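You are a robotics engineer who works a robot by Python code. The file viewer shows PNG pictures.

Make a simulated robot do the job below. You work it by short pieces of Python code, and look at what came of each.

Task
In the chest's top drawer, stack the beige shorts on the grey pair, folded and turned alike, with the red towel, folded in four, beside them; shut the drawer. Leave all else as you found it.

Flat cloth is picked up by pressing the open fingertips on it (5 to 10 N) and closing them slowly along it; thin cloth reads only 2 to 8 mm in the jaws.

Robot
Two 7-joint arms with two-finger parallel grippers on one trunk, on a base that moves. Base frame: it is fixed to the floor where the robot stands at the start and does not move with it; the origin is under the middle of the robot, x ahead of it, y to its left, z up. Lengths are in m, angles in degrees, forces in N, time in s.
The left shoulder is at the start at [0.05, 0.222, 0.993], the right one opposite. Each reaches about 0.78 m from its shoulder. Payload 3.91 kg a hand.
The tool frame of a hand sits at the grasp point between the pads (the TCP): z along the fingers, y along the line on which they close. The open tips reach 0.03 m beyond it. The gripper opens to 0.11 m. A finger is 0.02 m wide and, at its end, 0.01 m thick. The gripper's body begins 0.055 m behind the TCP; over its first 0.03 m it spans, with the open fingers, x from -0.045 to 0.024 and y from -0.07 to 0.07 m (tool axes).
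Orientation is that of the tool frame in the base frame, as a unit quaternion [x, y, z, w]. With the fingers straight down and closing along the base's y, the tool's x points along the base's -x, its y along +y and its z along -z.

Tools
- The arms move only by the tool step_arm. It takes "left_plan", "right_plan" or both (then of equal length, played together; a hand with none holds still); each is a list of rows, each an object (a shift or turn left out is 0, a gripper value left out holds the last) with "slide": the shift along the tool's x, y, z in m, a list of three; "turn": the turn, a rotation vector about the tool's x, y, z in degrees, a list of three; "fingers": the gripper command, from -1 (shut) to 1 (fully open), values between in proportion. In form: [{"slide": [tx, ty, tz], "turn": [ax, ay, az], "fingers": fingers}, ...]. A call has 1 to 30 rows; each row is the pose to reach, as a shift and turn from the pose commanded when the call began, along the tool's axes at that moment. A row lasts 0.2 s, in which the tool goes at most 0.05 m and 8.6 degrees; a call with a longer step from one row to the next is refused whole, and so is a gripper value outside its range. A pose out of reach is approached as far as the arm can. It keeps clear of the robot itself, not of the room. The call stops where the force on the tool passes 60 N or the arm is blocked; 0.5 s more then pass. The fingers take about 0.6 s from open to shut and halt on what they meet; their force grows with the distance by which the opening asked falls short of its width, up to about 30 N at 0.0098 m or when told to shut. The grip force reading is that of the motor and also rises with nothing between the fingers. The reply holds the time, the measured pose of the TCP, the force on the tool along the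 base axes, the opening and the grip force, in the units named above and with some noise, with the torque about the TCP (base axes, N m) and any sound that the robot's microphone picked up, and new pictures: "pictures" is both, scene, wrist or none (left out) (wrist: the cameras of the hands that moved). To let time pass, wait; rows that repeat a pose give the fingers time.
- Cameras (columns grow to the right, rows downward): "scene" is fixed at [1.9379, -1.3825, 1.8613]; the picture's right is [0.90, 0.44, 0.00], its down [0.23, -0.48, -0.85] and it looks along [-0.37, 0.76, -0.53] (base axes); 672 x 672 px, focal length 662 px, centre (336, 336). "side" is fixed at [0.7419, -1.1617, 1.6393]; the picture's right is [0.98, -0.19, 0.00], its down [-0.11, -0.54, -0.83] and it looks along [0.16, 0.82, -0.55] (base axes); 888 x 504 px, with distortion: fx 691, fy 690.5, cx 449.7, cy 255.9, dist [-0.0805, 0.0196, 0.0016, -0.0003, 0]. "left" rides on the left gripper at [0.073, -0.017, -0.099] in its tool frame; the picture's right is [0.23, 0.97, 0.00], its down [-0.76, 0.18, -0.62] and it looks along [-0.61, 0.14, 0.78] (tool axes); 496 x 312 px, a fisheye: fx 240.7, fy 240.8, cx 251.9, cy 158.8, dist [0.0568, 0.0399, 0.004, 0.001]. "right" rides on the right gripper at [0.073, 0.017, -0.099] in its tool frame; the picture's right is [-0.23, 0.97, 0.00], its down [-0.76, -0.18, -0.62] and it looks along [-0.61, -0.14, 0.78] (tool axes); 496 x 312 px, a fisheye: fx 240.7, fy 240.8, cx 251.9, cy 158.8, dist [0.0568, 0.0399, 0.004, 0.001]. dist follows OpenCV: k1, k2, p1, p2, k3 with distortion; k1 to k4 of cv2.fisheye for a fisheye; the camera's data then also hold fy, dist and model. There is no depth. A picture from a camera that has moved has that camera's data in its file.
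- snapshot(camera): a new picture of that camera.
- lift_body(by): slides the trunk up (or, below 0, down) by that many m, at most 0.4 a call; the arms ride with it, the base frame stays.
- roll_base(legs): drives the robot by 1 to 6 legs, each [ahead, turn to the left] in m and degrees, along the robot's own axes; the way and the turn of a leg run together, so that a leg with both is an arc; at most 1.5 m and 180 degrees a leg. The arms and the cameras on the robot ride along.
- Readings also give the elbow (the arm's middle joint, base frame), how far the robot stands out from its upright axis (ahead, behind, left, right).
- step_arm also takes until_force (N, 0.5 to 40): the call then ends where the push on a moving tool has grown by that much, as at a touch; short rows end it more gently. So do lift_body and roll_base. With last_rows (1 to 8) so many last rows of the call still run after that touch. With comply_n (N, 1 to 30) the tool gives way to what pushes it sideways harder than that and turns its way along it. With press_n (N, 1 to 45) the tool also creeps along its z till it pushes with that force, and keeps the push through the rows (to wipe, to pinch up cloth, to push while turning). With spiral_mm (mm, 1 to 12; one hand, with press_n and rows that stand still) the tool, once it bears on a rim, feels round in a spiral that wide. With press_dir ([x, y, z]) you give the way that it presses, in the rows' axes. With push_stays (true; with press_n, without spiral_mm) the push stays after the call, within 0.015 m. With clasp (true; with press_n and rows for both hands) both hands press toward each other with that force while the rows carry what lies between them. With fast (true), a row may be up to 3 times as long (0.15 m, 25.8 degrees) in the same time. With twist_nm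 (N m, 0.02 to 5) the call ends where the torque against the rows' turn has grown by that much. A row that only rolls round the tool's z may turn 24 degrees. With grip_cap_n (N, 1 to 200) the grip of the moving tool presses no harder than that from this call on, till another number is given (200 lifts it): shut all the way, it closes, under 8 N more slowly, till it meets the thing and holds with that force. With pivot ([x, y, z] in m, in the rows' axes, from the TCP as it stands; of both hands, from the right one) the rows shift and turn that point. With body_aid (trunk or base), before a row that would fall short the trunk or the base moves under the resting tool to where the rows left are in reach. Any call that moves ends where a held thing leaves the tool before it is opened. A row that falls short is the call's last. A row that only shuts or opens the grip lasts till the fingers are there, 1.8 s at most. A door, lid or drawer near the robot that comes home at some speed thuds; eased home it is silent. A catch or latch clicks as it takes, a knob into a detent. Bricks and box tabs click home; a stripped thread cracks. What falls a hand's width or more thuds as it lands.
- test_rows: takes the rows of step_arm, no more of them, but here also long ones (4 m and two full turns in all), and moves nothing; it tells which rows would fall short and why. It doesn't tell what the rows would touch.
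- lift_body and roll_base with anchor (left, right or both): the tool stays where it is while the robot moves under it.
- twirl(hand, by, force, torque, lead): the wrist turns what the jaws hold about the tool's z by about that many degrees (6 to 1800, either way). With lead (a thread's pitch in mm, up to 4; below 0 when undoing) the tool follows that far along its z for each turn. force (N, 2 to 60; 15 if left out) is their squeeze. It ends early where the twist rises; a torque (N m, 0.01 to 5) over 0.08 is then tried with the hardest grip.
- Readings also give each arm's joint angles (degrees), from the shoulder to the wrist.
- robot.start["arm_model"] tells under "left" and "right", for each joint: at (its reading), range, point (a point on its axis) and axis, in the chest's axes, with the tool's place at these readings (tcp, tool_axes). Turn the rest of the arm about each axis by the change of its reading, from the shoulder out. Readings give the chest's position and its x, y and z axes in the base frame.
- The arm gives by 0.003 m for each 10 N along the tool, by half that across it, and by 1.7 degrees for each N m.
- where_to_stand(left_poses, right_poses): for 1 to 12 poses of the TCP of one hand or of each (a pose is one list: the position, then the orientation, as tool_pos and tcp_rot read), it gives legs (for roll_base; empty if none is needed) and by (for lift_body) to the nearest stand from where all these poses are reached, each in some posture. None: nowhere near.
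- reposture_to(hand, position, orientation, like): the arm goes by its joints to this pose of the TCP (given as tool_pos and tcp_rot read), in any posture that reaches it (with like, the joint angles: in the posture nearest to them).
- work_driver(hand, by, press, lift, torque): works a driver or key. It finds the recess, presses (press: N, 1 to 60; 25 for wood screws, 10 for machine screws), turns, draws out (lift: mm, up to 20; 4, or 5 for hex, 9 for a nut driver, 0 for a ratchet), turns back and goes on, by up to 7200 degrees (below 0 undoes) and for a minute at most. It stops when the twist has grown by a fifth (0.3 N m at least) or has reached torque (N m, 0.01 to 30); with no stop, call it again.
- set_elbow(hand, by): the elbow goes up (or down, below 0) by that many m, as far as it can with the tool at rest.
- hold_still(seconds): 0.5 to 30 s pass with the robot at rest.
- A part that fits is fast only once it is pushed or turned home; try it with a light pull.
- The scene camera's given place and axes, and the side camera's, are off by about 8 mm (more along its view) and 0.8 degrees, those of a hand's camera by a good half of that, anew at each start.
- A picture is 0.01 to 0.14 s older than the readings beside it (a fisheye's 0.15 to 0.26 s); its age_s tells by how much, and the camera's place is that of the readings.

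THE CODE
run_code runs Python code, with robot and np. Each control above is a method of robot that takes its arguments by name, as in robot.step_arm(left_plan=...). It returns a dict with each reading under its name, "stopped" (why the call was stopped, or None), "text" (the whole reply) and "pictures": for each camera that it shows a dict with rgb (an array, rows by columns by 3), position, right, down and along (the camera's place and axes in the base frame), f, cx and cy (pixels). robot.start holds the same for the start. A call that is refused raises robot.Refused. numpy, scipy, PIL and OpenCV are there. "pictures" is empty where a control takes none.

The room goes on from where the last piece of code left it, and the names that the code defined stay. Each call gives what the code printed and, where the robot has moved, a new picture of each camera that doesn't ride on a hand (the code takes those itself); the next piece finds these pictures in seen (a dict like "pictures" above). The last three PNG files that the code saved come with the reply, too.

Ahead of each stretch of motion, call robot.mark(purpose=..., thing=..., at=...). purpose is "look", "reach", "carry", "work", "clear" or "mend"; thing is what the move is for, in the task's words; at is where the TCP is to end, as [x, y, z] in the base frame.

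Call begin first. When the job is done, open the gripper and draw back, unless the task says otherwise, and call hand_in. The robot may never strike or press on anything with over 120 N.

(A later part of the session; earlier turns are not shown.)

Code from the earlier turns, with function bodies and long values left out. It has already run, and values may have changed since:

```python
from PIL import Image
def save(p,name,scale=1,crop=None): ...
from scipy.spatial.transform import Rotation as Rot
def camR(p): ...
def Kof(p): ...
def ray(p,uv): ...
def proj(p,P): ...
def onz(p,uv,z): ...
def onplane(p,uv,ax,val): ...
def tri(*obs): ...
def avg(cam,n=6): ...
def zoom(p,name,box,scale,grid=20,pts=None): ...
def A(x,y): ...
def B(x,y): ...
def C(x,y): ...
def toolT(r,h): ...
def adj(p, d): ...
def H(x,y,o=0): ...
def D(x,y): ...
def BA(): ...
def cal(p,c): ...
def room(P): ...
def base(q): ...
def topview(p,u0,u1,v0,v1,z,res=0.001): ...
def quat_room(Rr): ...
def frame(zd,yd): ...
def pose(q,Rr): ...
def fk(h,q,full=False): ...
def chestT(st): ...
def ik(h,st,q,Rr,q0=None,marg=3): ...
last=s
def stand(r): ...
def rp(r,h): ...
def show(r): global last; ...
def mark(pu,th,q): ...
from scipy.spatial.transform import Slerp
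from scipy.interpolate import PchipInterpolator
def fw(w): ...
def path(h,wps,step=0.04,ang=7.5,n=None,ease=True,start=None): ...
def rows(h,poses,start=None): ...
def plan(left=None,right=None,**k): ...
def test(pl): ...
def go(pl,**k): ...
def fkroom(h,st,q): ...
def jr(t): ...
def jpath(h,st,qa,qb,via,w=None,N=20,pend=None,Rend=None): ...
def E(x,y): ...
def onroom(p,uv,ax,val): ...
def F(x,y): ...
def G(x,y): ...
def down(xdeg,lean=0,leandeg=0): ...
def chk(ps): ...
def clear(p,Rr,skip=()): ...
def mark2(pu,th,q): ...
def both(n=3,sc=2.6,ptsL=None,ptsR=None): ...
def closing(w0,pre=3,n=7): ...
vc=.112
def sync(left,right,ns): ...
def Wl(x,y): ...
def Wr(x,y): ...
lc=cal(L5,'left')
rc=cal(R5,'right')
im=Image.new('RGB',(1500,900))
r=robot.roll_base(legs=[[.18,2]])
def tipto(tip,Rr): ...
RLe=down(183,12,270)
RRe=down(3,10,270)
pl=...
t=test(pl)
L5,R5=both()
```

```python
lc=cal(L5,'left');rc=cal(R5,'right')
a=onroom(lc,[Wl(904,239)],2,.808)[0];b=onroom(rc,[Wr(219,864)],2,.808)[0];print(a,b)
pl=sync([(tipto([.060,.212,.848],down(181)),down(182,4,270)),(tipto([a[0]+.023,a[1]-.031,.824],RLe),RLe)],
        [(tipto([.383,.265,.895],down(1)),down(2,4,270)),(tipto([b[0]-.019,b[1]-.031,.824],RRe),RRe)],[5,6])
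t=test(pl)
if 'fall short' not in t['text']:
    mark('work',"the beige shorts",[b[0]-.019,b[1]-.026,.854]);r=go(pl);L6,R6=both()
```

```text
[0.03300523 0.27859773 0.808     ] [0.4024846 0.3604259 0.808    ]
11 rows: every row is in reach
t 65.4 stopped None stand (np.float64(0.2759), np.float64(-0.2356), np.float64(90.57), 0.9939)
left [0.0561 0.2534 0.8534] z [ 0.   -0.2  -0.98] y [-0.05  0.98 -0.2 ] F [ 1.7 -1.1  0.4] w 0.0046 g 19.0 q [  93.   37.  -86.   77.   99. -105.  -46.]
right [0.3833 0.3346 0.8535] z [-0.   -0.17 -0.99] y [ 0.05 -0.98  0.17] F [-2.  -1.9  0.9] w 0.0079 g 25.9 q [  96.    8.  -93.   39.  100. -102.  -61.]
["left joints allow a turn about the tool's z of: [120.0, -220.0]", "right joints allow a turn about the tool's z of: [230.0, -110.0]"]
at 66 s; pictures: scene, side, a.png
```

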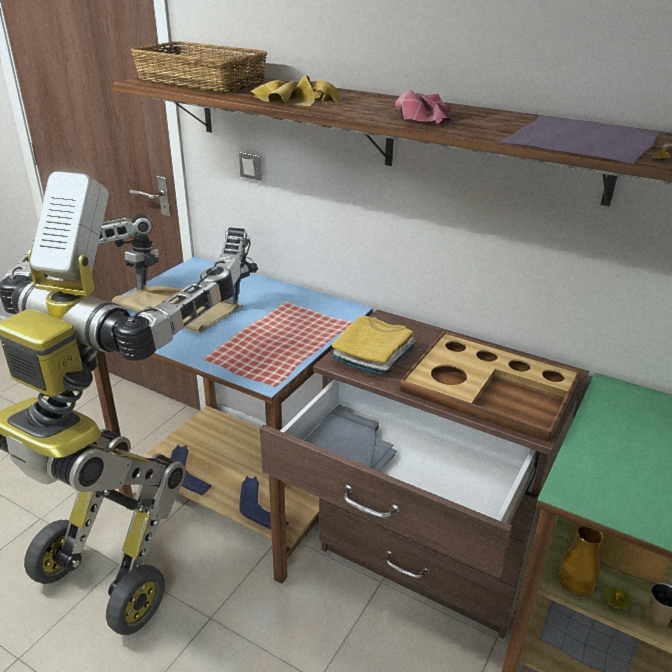

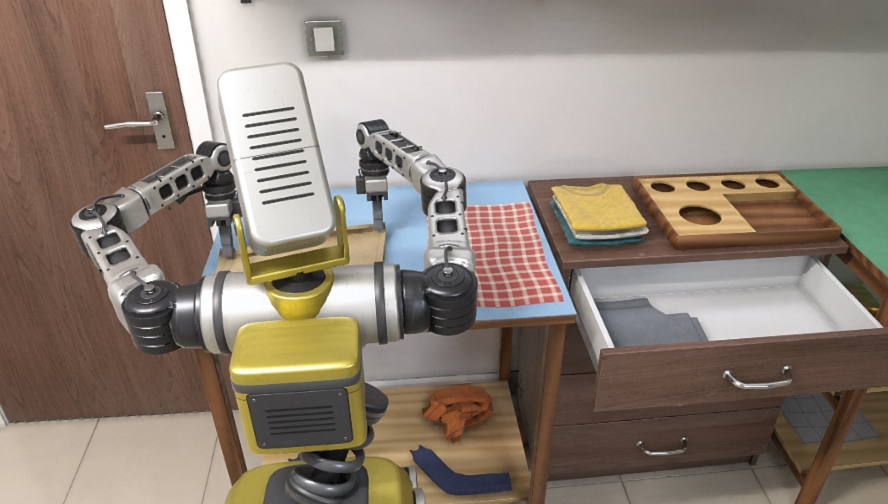

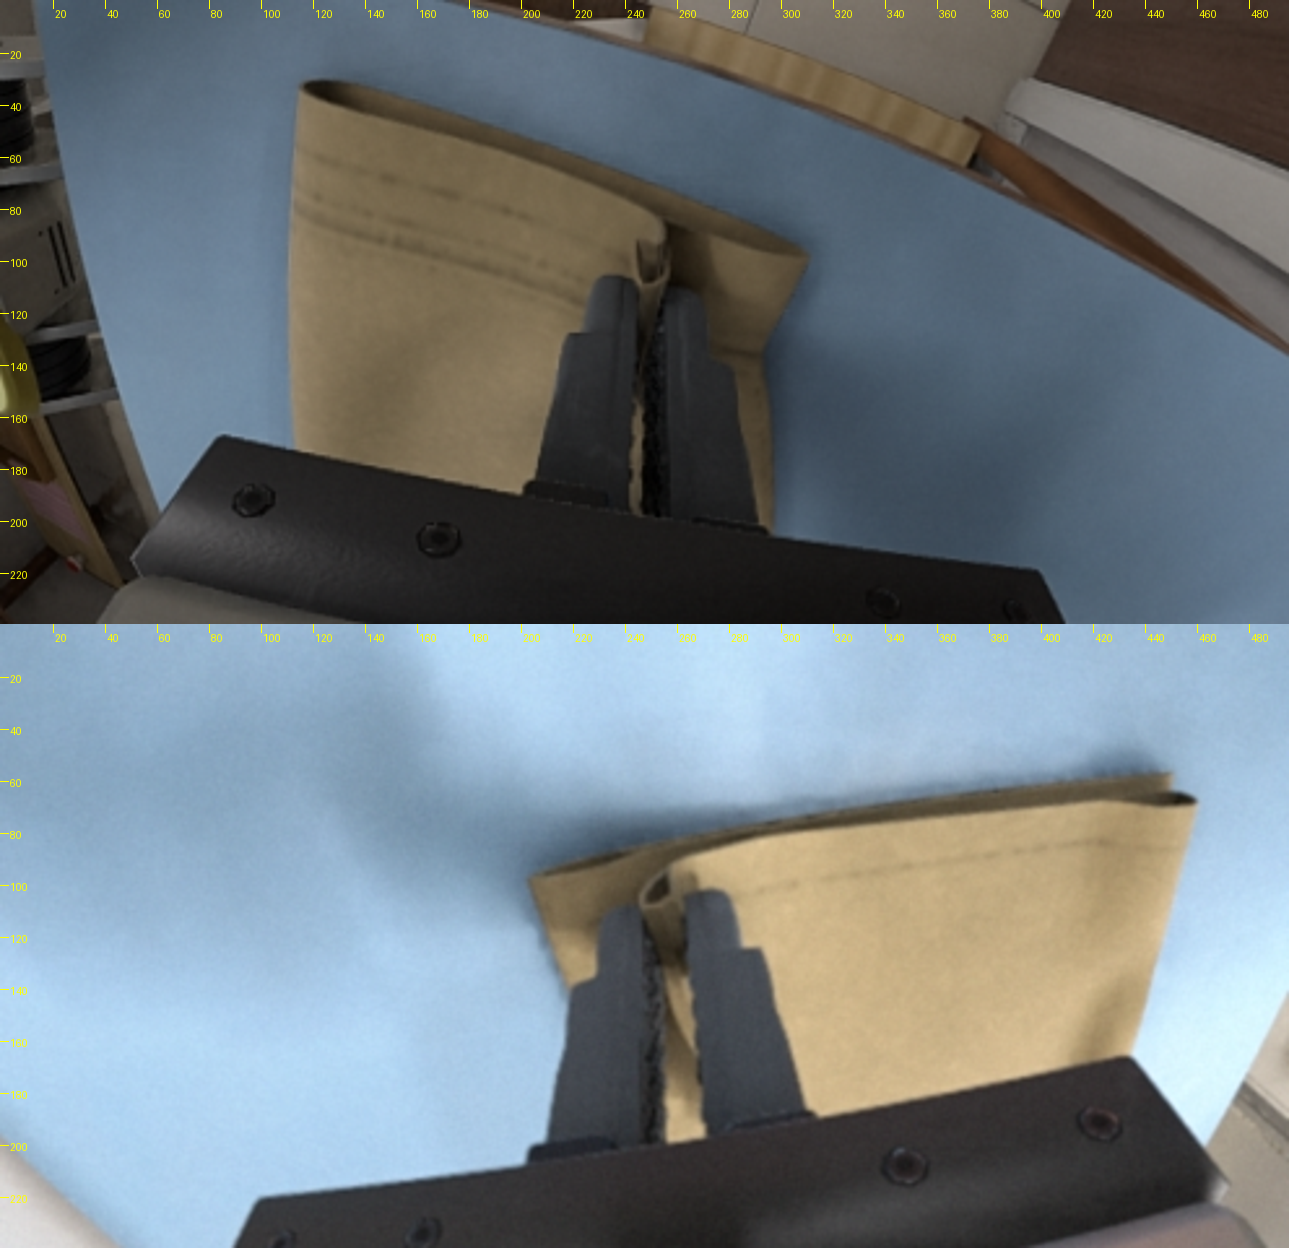

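```python
lc=cal(L6,'left');rc=cal(R6,'right')
print(onroom(lc,[Wl(809,257),Wl(300,90)],2,.808).round(3),onroom(rc,[Wr(529,878),Wr(1172,773)],2,.806).round(3),onroom(rc,[Wr(1196,800)],2,.812).round(3))
im=Image.new('RGB',(1500,900));im.paste(topview(lc,-.05,.25,.04,.40,.81,.0004),(0,0));im.paste(topview(rc,.2,.5,.06,.42,.81,.0004),(750,0));im.save('b.png')
```

```text
[[0.032 0.281 0.808]
 [0.031 0.135 0.808]] [[0.399 0.36  0.806]
 [0.39  0.156 0.806]] [[0.382 0.149 0.812]]
at 66 s; pictures: b.png
```

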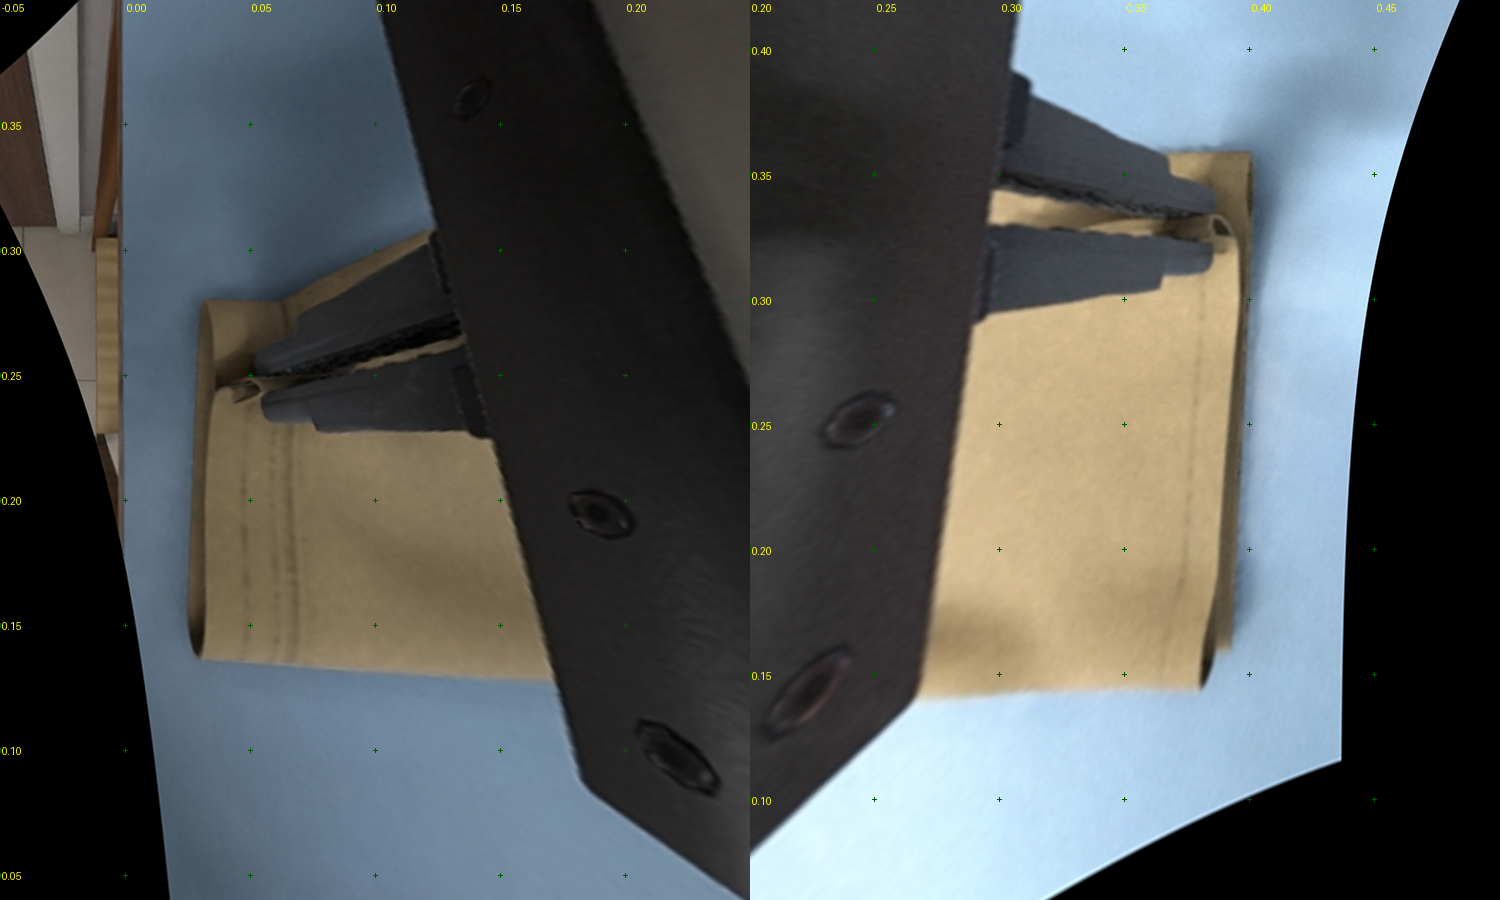

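```python
pL_,_=rp(last,'left');pR_,_=rp(last,'right')
pl=sync([(pL_+[0,.002,-.002],None,.02),(pL_+[0,.008,-.002],None,.045),(pL_+[.005,.018,.05],down(186,6,270),.05)],
        [(pR_+[0,.005,-.002],None,.02),(pR_+[0,.009,-.002],None,.045),(pR_+[-.005,.018,.05],down(6,3,270),.05)],[1,2,3])
t=test(pl)
if 'fall short' not in t['text']:
    mark('clear',"the beige shorts",pR_+[-.005,.018,.05]);r=go(pl);L7,R7=both()
    lc=cal(L7,'left');rc=cal(R7,'right')
    im=Image.new('RGB',(1500,900));im.paste(topview(lc,-.05,.25,.04,.40,.812,.0004),(0,0));im.paste(topview(rc,.2,.5,.06,.42,.812,.0004),(750,0));im.save('b.png')
```

```text
6 rows: every row is in reach
t 68.0 stopped None stand (np.float64(0.2759), np.float64(-0.2356), np.float64(90.57), 0.9934)
left [0.0609 0.2725 0.9033] z [ 0.   -0.11 -0.99] y [-0.1   0.99 -0.11] F [ 0.7 -0.5 -0.1] w 0.0496 g 0.1 q [  99.   34.  -86.   73.   99. -106.  -44.]
right [0.3789 0.3532 0.9033] z [ 0.   -0.06 -1.  ] y [ 0.1  -0.99  0.06] F [-0.5 -1.1  1.5] w 0.0499 g 0.0 q [ 100.    6.  -91.   35.   98. -102.  -66.]
["left joints allow a turn about the tool's z of: [120.0, -220.0]", "right joints allow a turn about the tool's z of: [240.0, -100.0]"]
at 68 s; pictures: scene, side, a.png, b.png
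```

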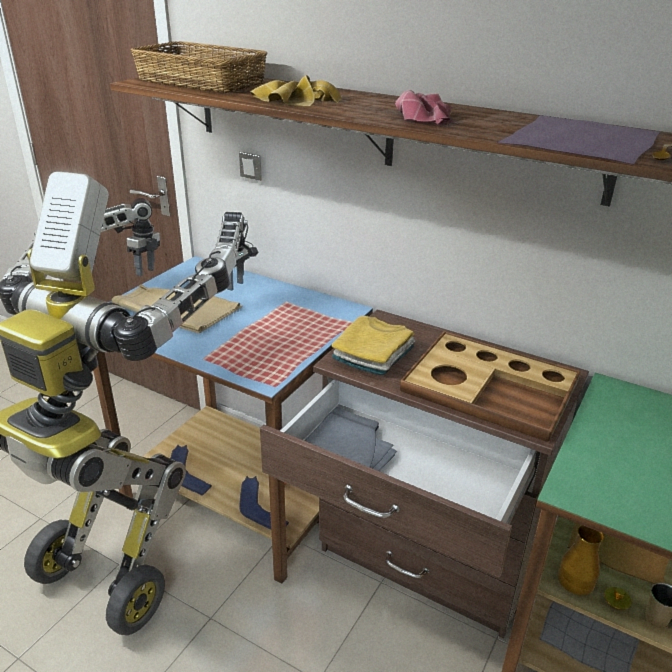

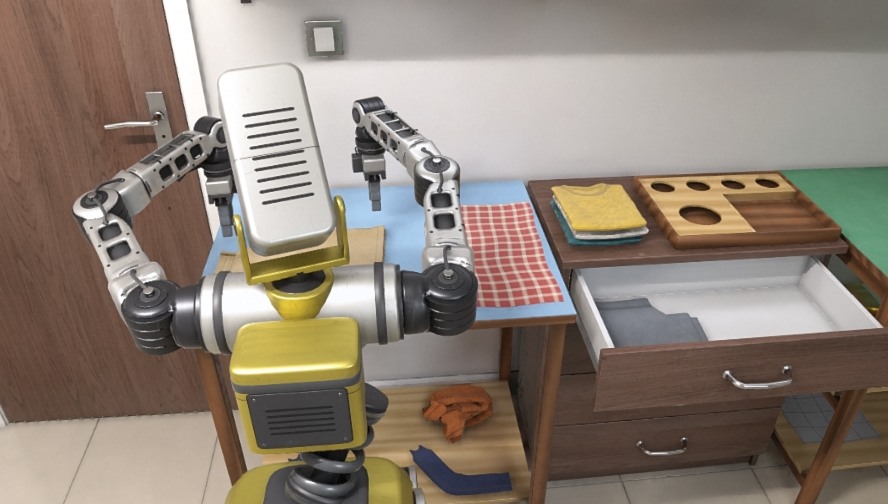

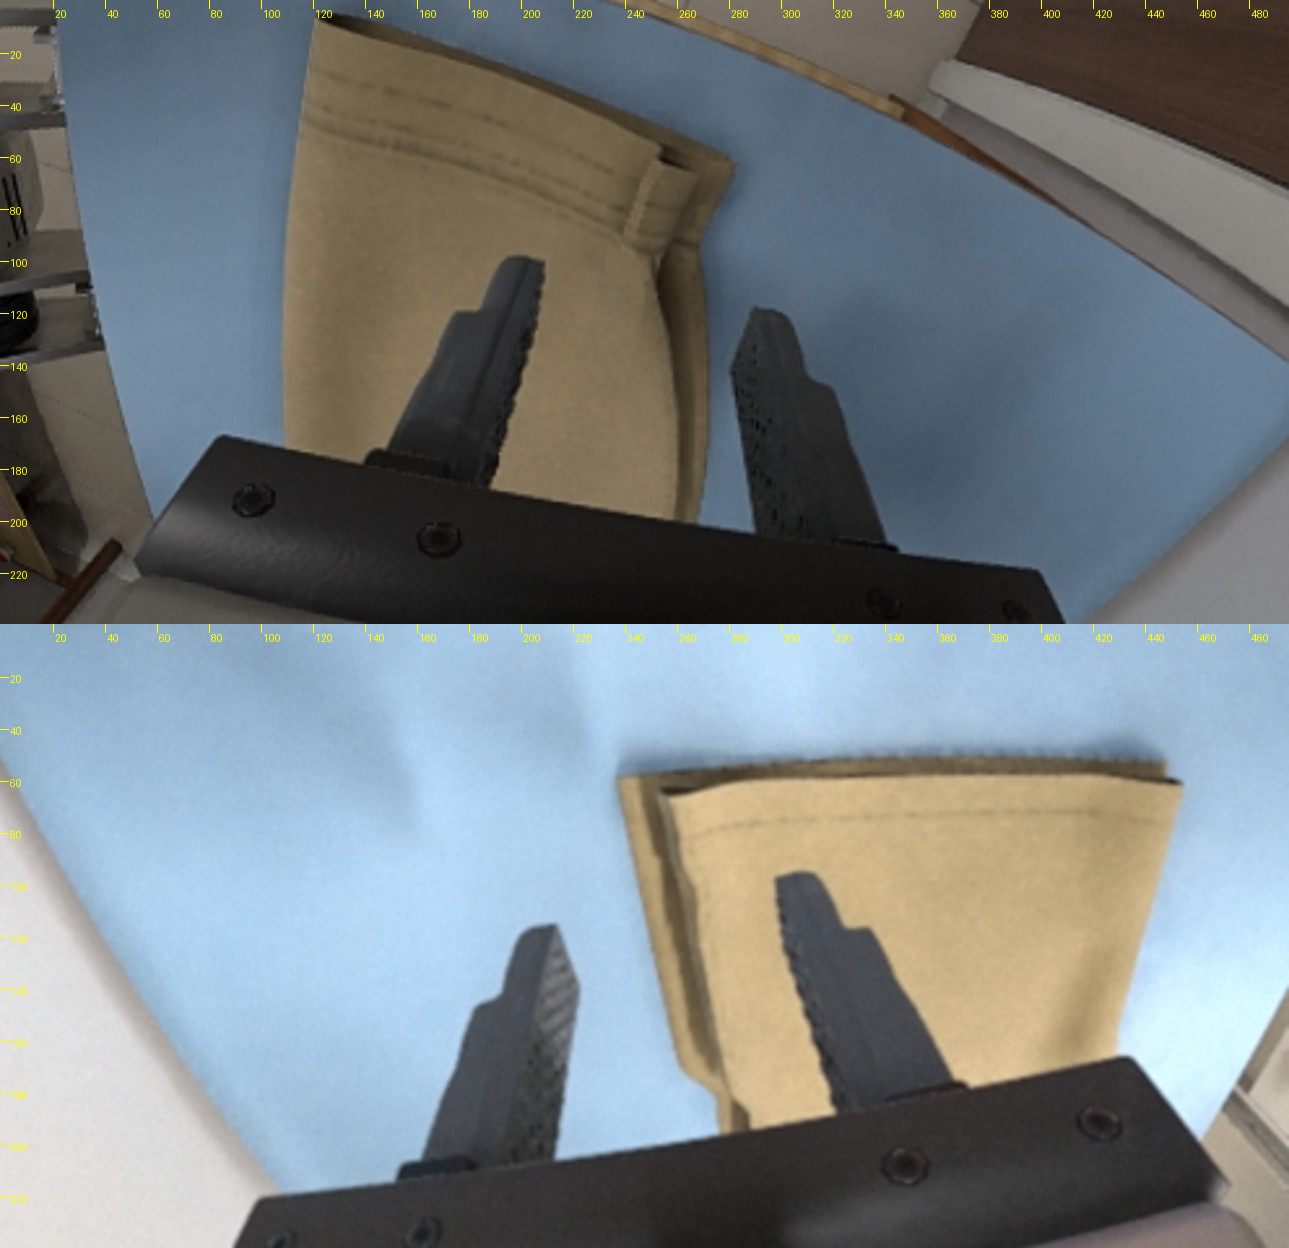

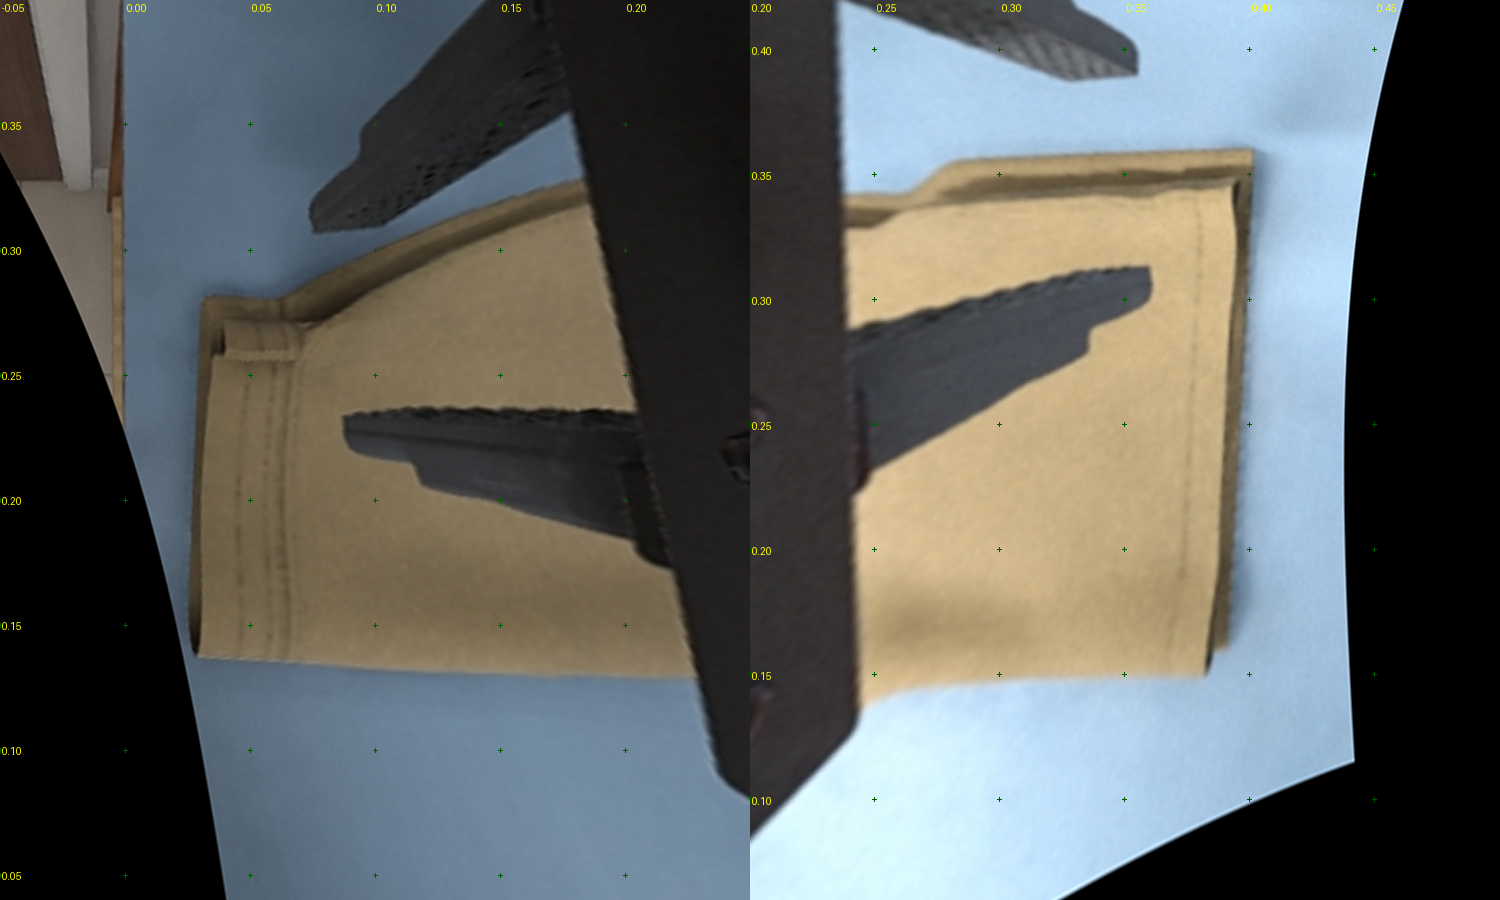

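```python
pl=plan(left=[([.234,.155,.885],down(268),.075)],right=[([.240,.307,.885],down(88),.075)])
t=test(pl)
if 'fall short' not in t['text']:
    mark('reach',"the beige shorts",[.240,.307,.885]);r=go(pl);L8,R8=both()
    lc=cal(L8,'left');rc=cal(R8,'right')
    im=Image.new('RGB',(1100,1100));im.paste(topview(lc,0,.44,.06,.28,.812,.0004),(0,550));im.paste(topview(rc,0,.44,.18,.40,.812,.0004),(0,0));im.save('b.png')
```

```text
13 rows: every row is in reach
t 70.9 stopped None stand (np.float64(0.2759), np.float64(-0.2356), np.float64(90.57), 0.9938)
left [0.2346 0.1554 0.8846] z [-0.    0.01 -1.  ] y [-1.    0.03  0.  ] F [ 0.1 -0.8 -1.8] w 0.0745 g 0.0 q [102.  22. -88. 102. 101. -94.  79.]
right [0.2392 0.3058 0.8844] z [ 0.  0. -1.] y [ 1.   -0.03  0.  ] F [-1.6  0.3  1.4] w 0.0748 g 0.0 q [  99.   -6.  -90.   43.   96.  -96. -129.]
["left joints allow a turn about the tool's z of: [250.0, -130.0]", "right joints allow a turn about the tool's z of: [300.0, -40.0]"]
at 71 s; pictures: scene, side, a.png, b.png
```

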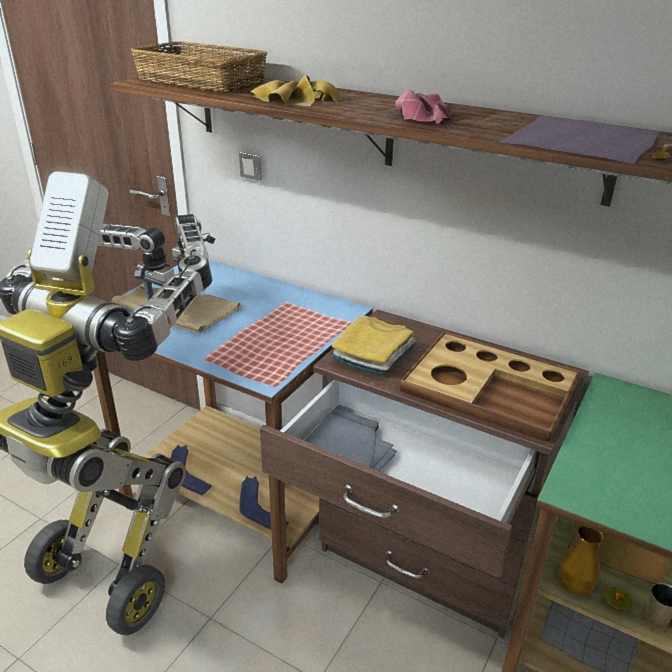

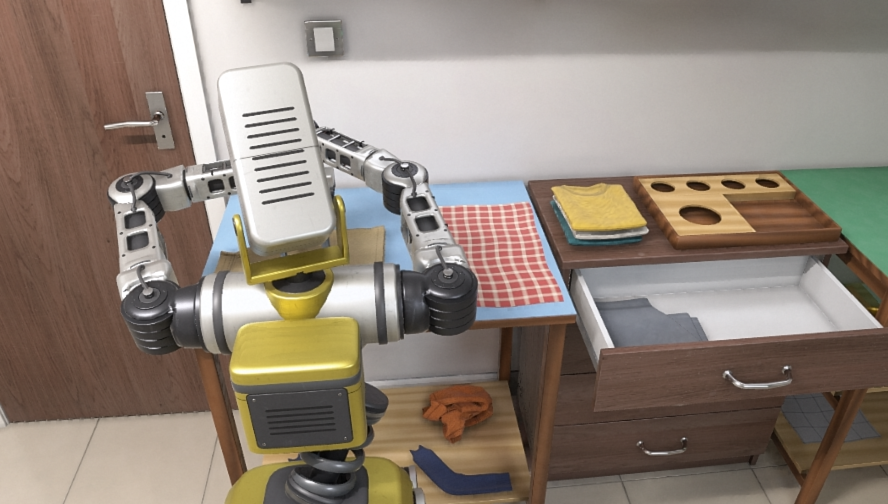

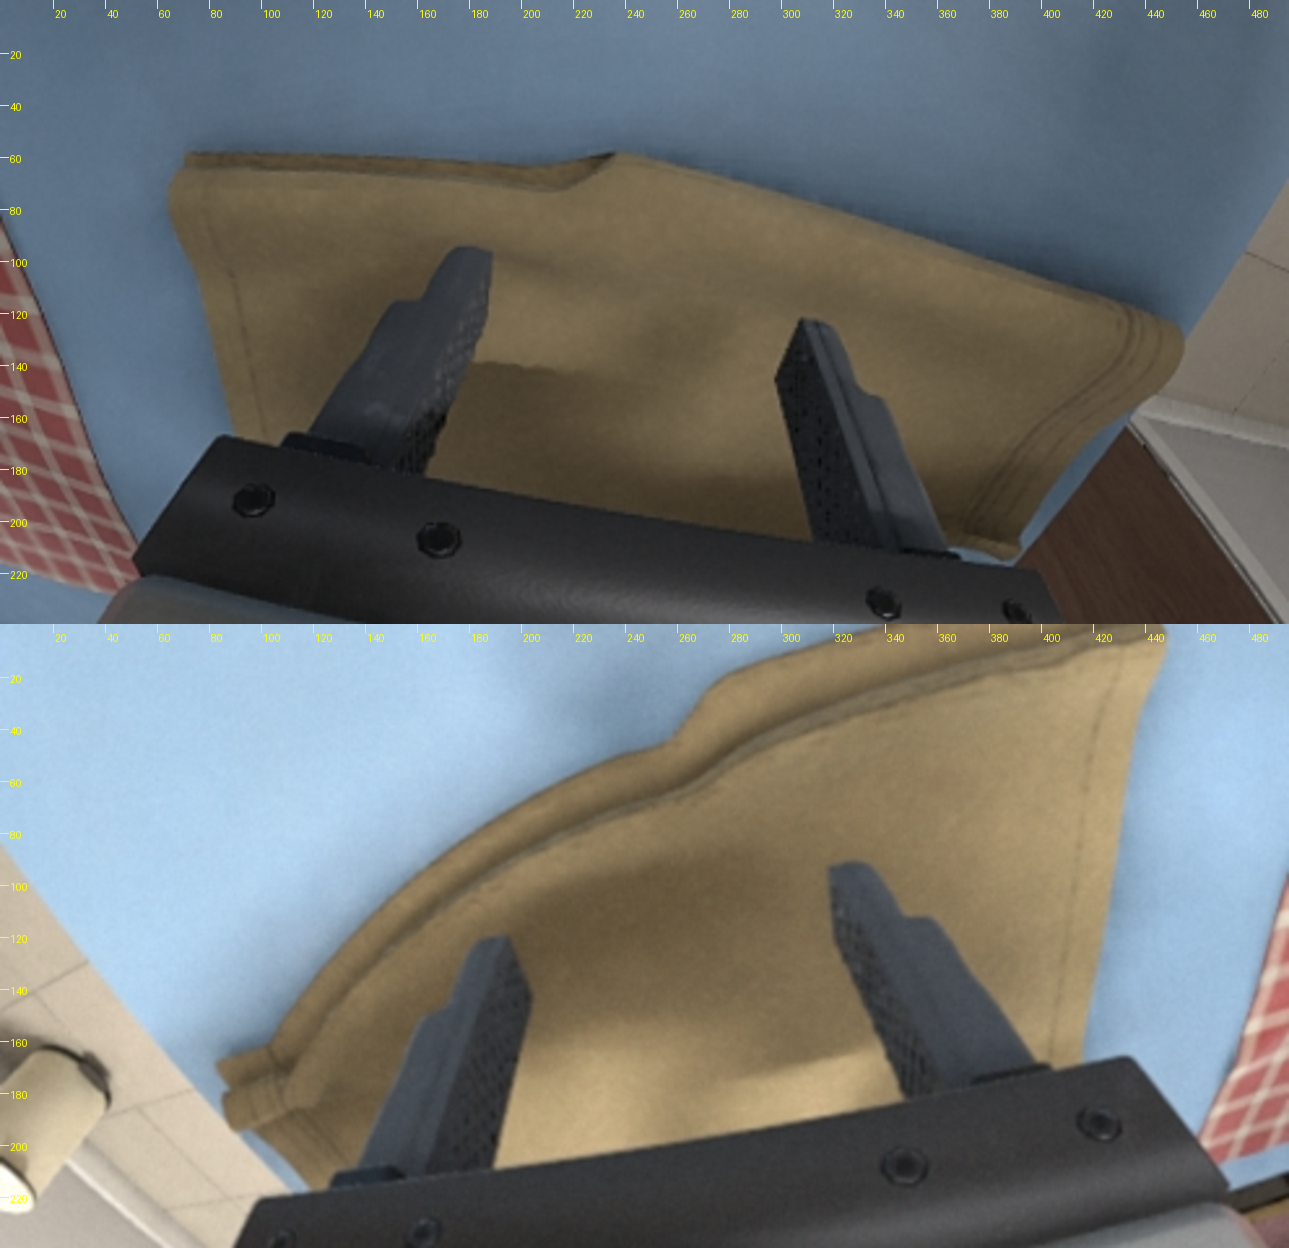

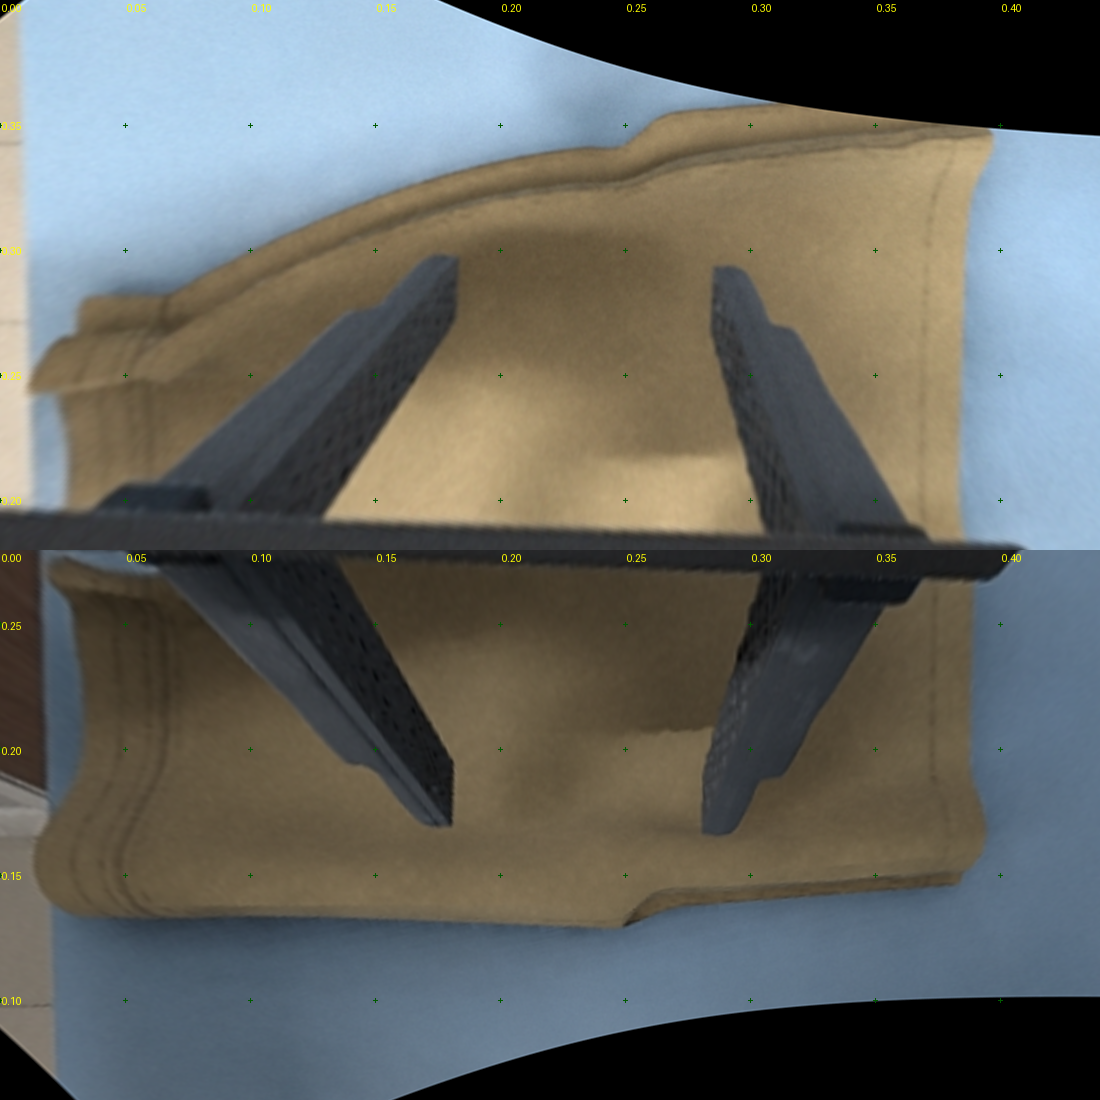

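```python
mark('reach',"the beige shorts",[.240,.305,.838])
r=go(plan(left=[([.234,.162,.843],down(268))],right=[([.240,.305,.843],down(88))],step=.015))
mark('work',"the beige shorts",[.240,.305,.838])
r=go({'left_plan':closing(.075,6,10),'right_plan':closing(.075,6,10)},press_n=9)
L9,R9=both()
```

```text
t 72.2 stopped None stand (np.float64(0.2759), np.float64(-0.2356), np.float64(90.57), 0.9952)
left [0.2343 0.1623 0.843 ] z [ 0. -0. -1.] y [-1.    0.04 -0.  ] F [-0.1  1.  -0.8] w 0.0745 g 0.1 q [ 98.  22. -92. 102.  97. -90.  77.]
right [0.2405 0.305  0.8427] z [-0. -0. -1.] y [ 1.   -0.04 -0.  ] F [-0.6 -0.5  0.9] w 0.0748 g 0.2 q [  95.   -4.  -91.   46.   94.  -92. -127.]
["left joints allow a turn about the tool's z of: [250.0, -130.0]", "right joints allow a turn about the tool's z of: [300.0, -40.0]"]
t 77.9 stopped None stand (np.float64(0.2759), np.float64(-0.2356), np.float64(90.57), 0.9952)
left [0.2348 0.1627 0.8347] z [ 0.  0. -1.] y [-1.    0.04 -0.  ] F [2.  0.7 8.2] w 0.0083 g 19.0 q [ 96.  22. -92. 102.  96. -89.  77.]
right [0.24  0.304 0.835] z [-0.01  0.   -1.  ] y [ 1.   -0.04 -0.01] F [-1.4 -1.7  8.8] w 0.0097 g 30.0 q [  94.   -4.  -90.   47.   93.  -92. -126.]
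["left joints allow a turn about the tool's z of: [250.0, -90.0]", "right joints allow a turn about the tool's z of: [300.0, -40.0]"]
at 78 s; pictures: scene, side, a.png
```

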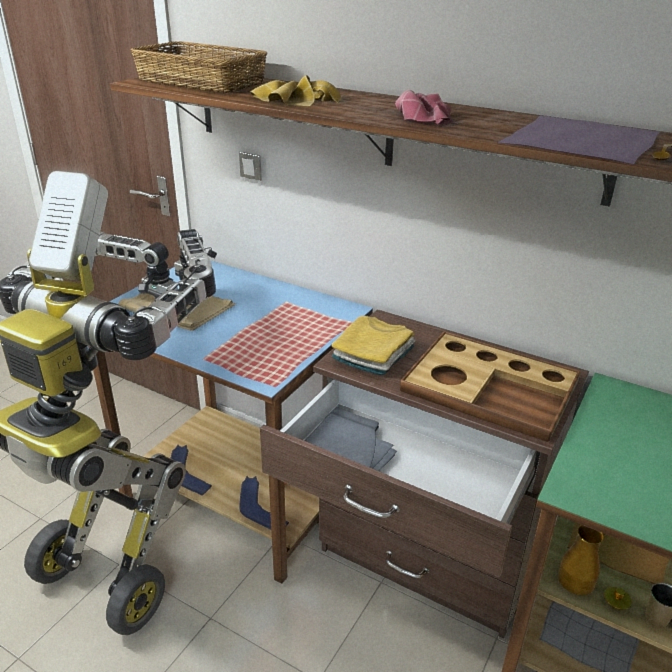

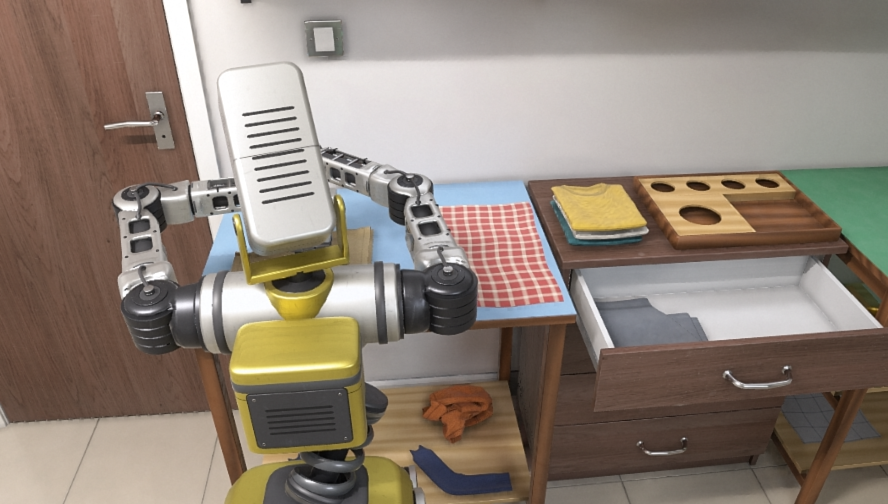

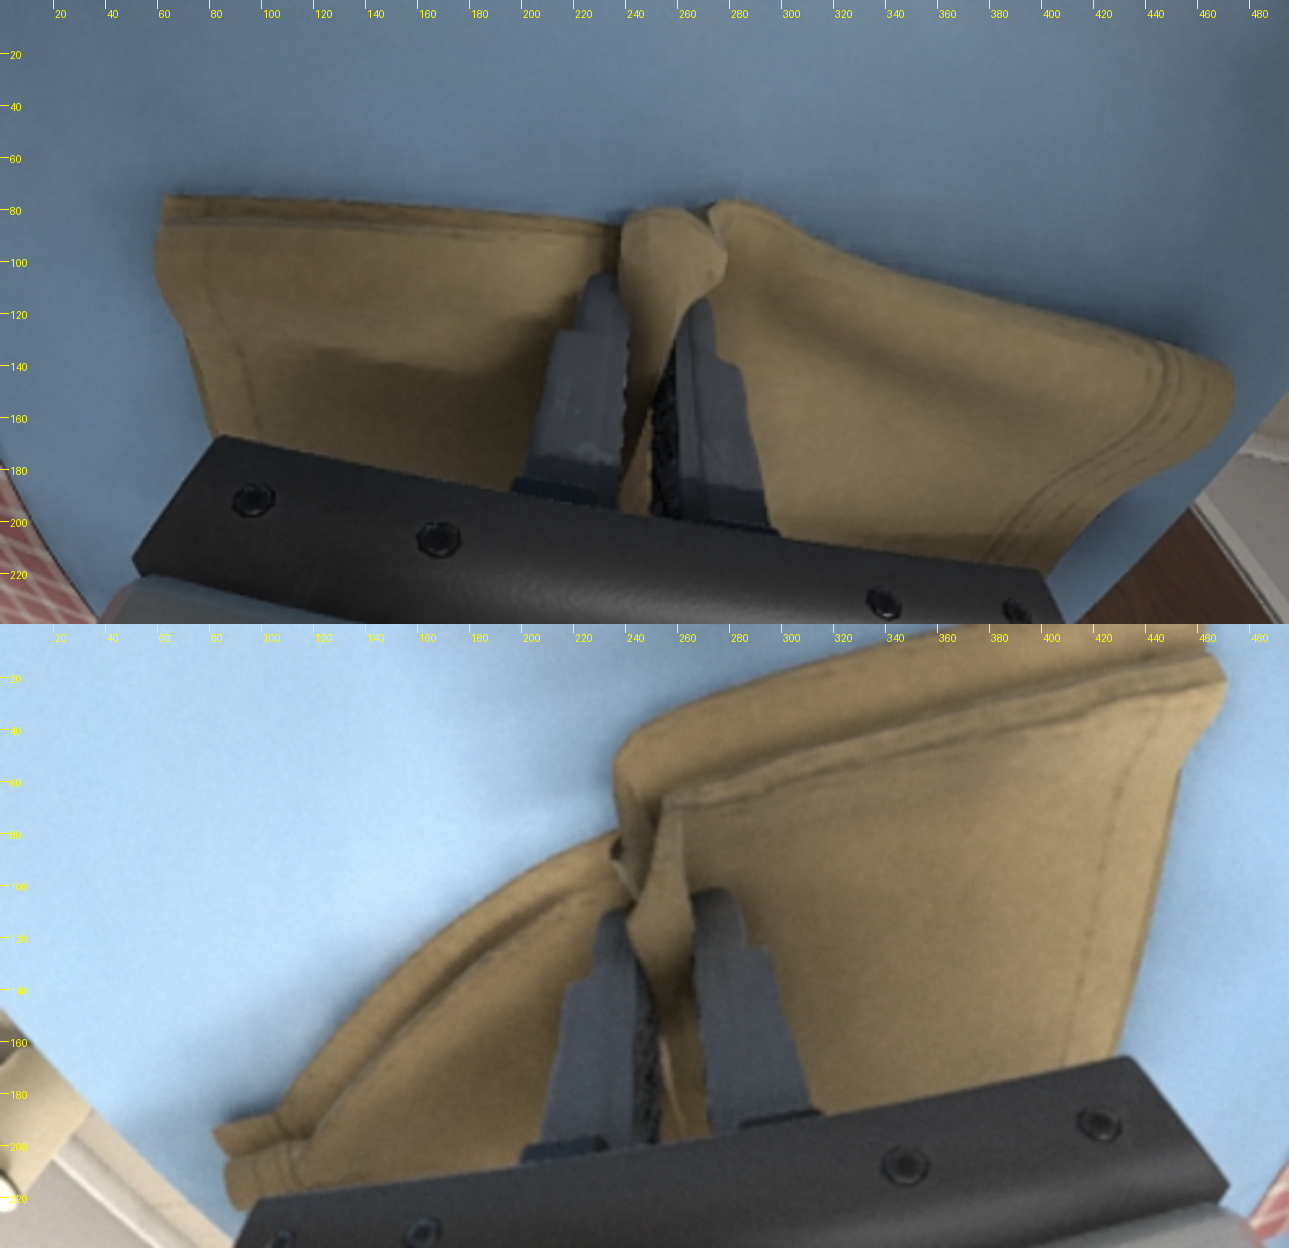

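```python
mark('carry',"the beige shorts",[.240,.304,1.045])
r=robot.lift_body(by=.21);show(r)
L9,R9=both();SC9=avg('scene',4);zoom(SC9,'b.png',(90,160,300,380),4.5)
```

```text
t 81.3 stopped None stand (np.float64(0.2759), np.float64(-0.2356), np.float64(90.57), 1.2035)
left [0.2343 0.1628 1.0381] z [-0.   -0.01 -1.  ] y [-1.    0.04  0.  ] F [ 0.5  1.6 -1.7] w 0.0078 g 18.1 q [ 96.  22. -92. 102.  96. -89.  77.]
right [0.2402 0.3044 1.039 ] z [-0.01 -0.   -1.  ] y [ 1.   -0.04 -0.01] F [-0.2 -1.1  0.6] w 0.0085 g 26.8 q [  93.   -4.  -91.   47.   94.  -91. -126.]
at 83 s; pictures: scene, side, a.png, b.png
```

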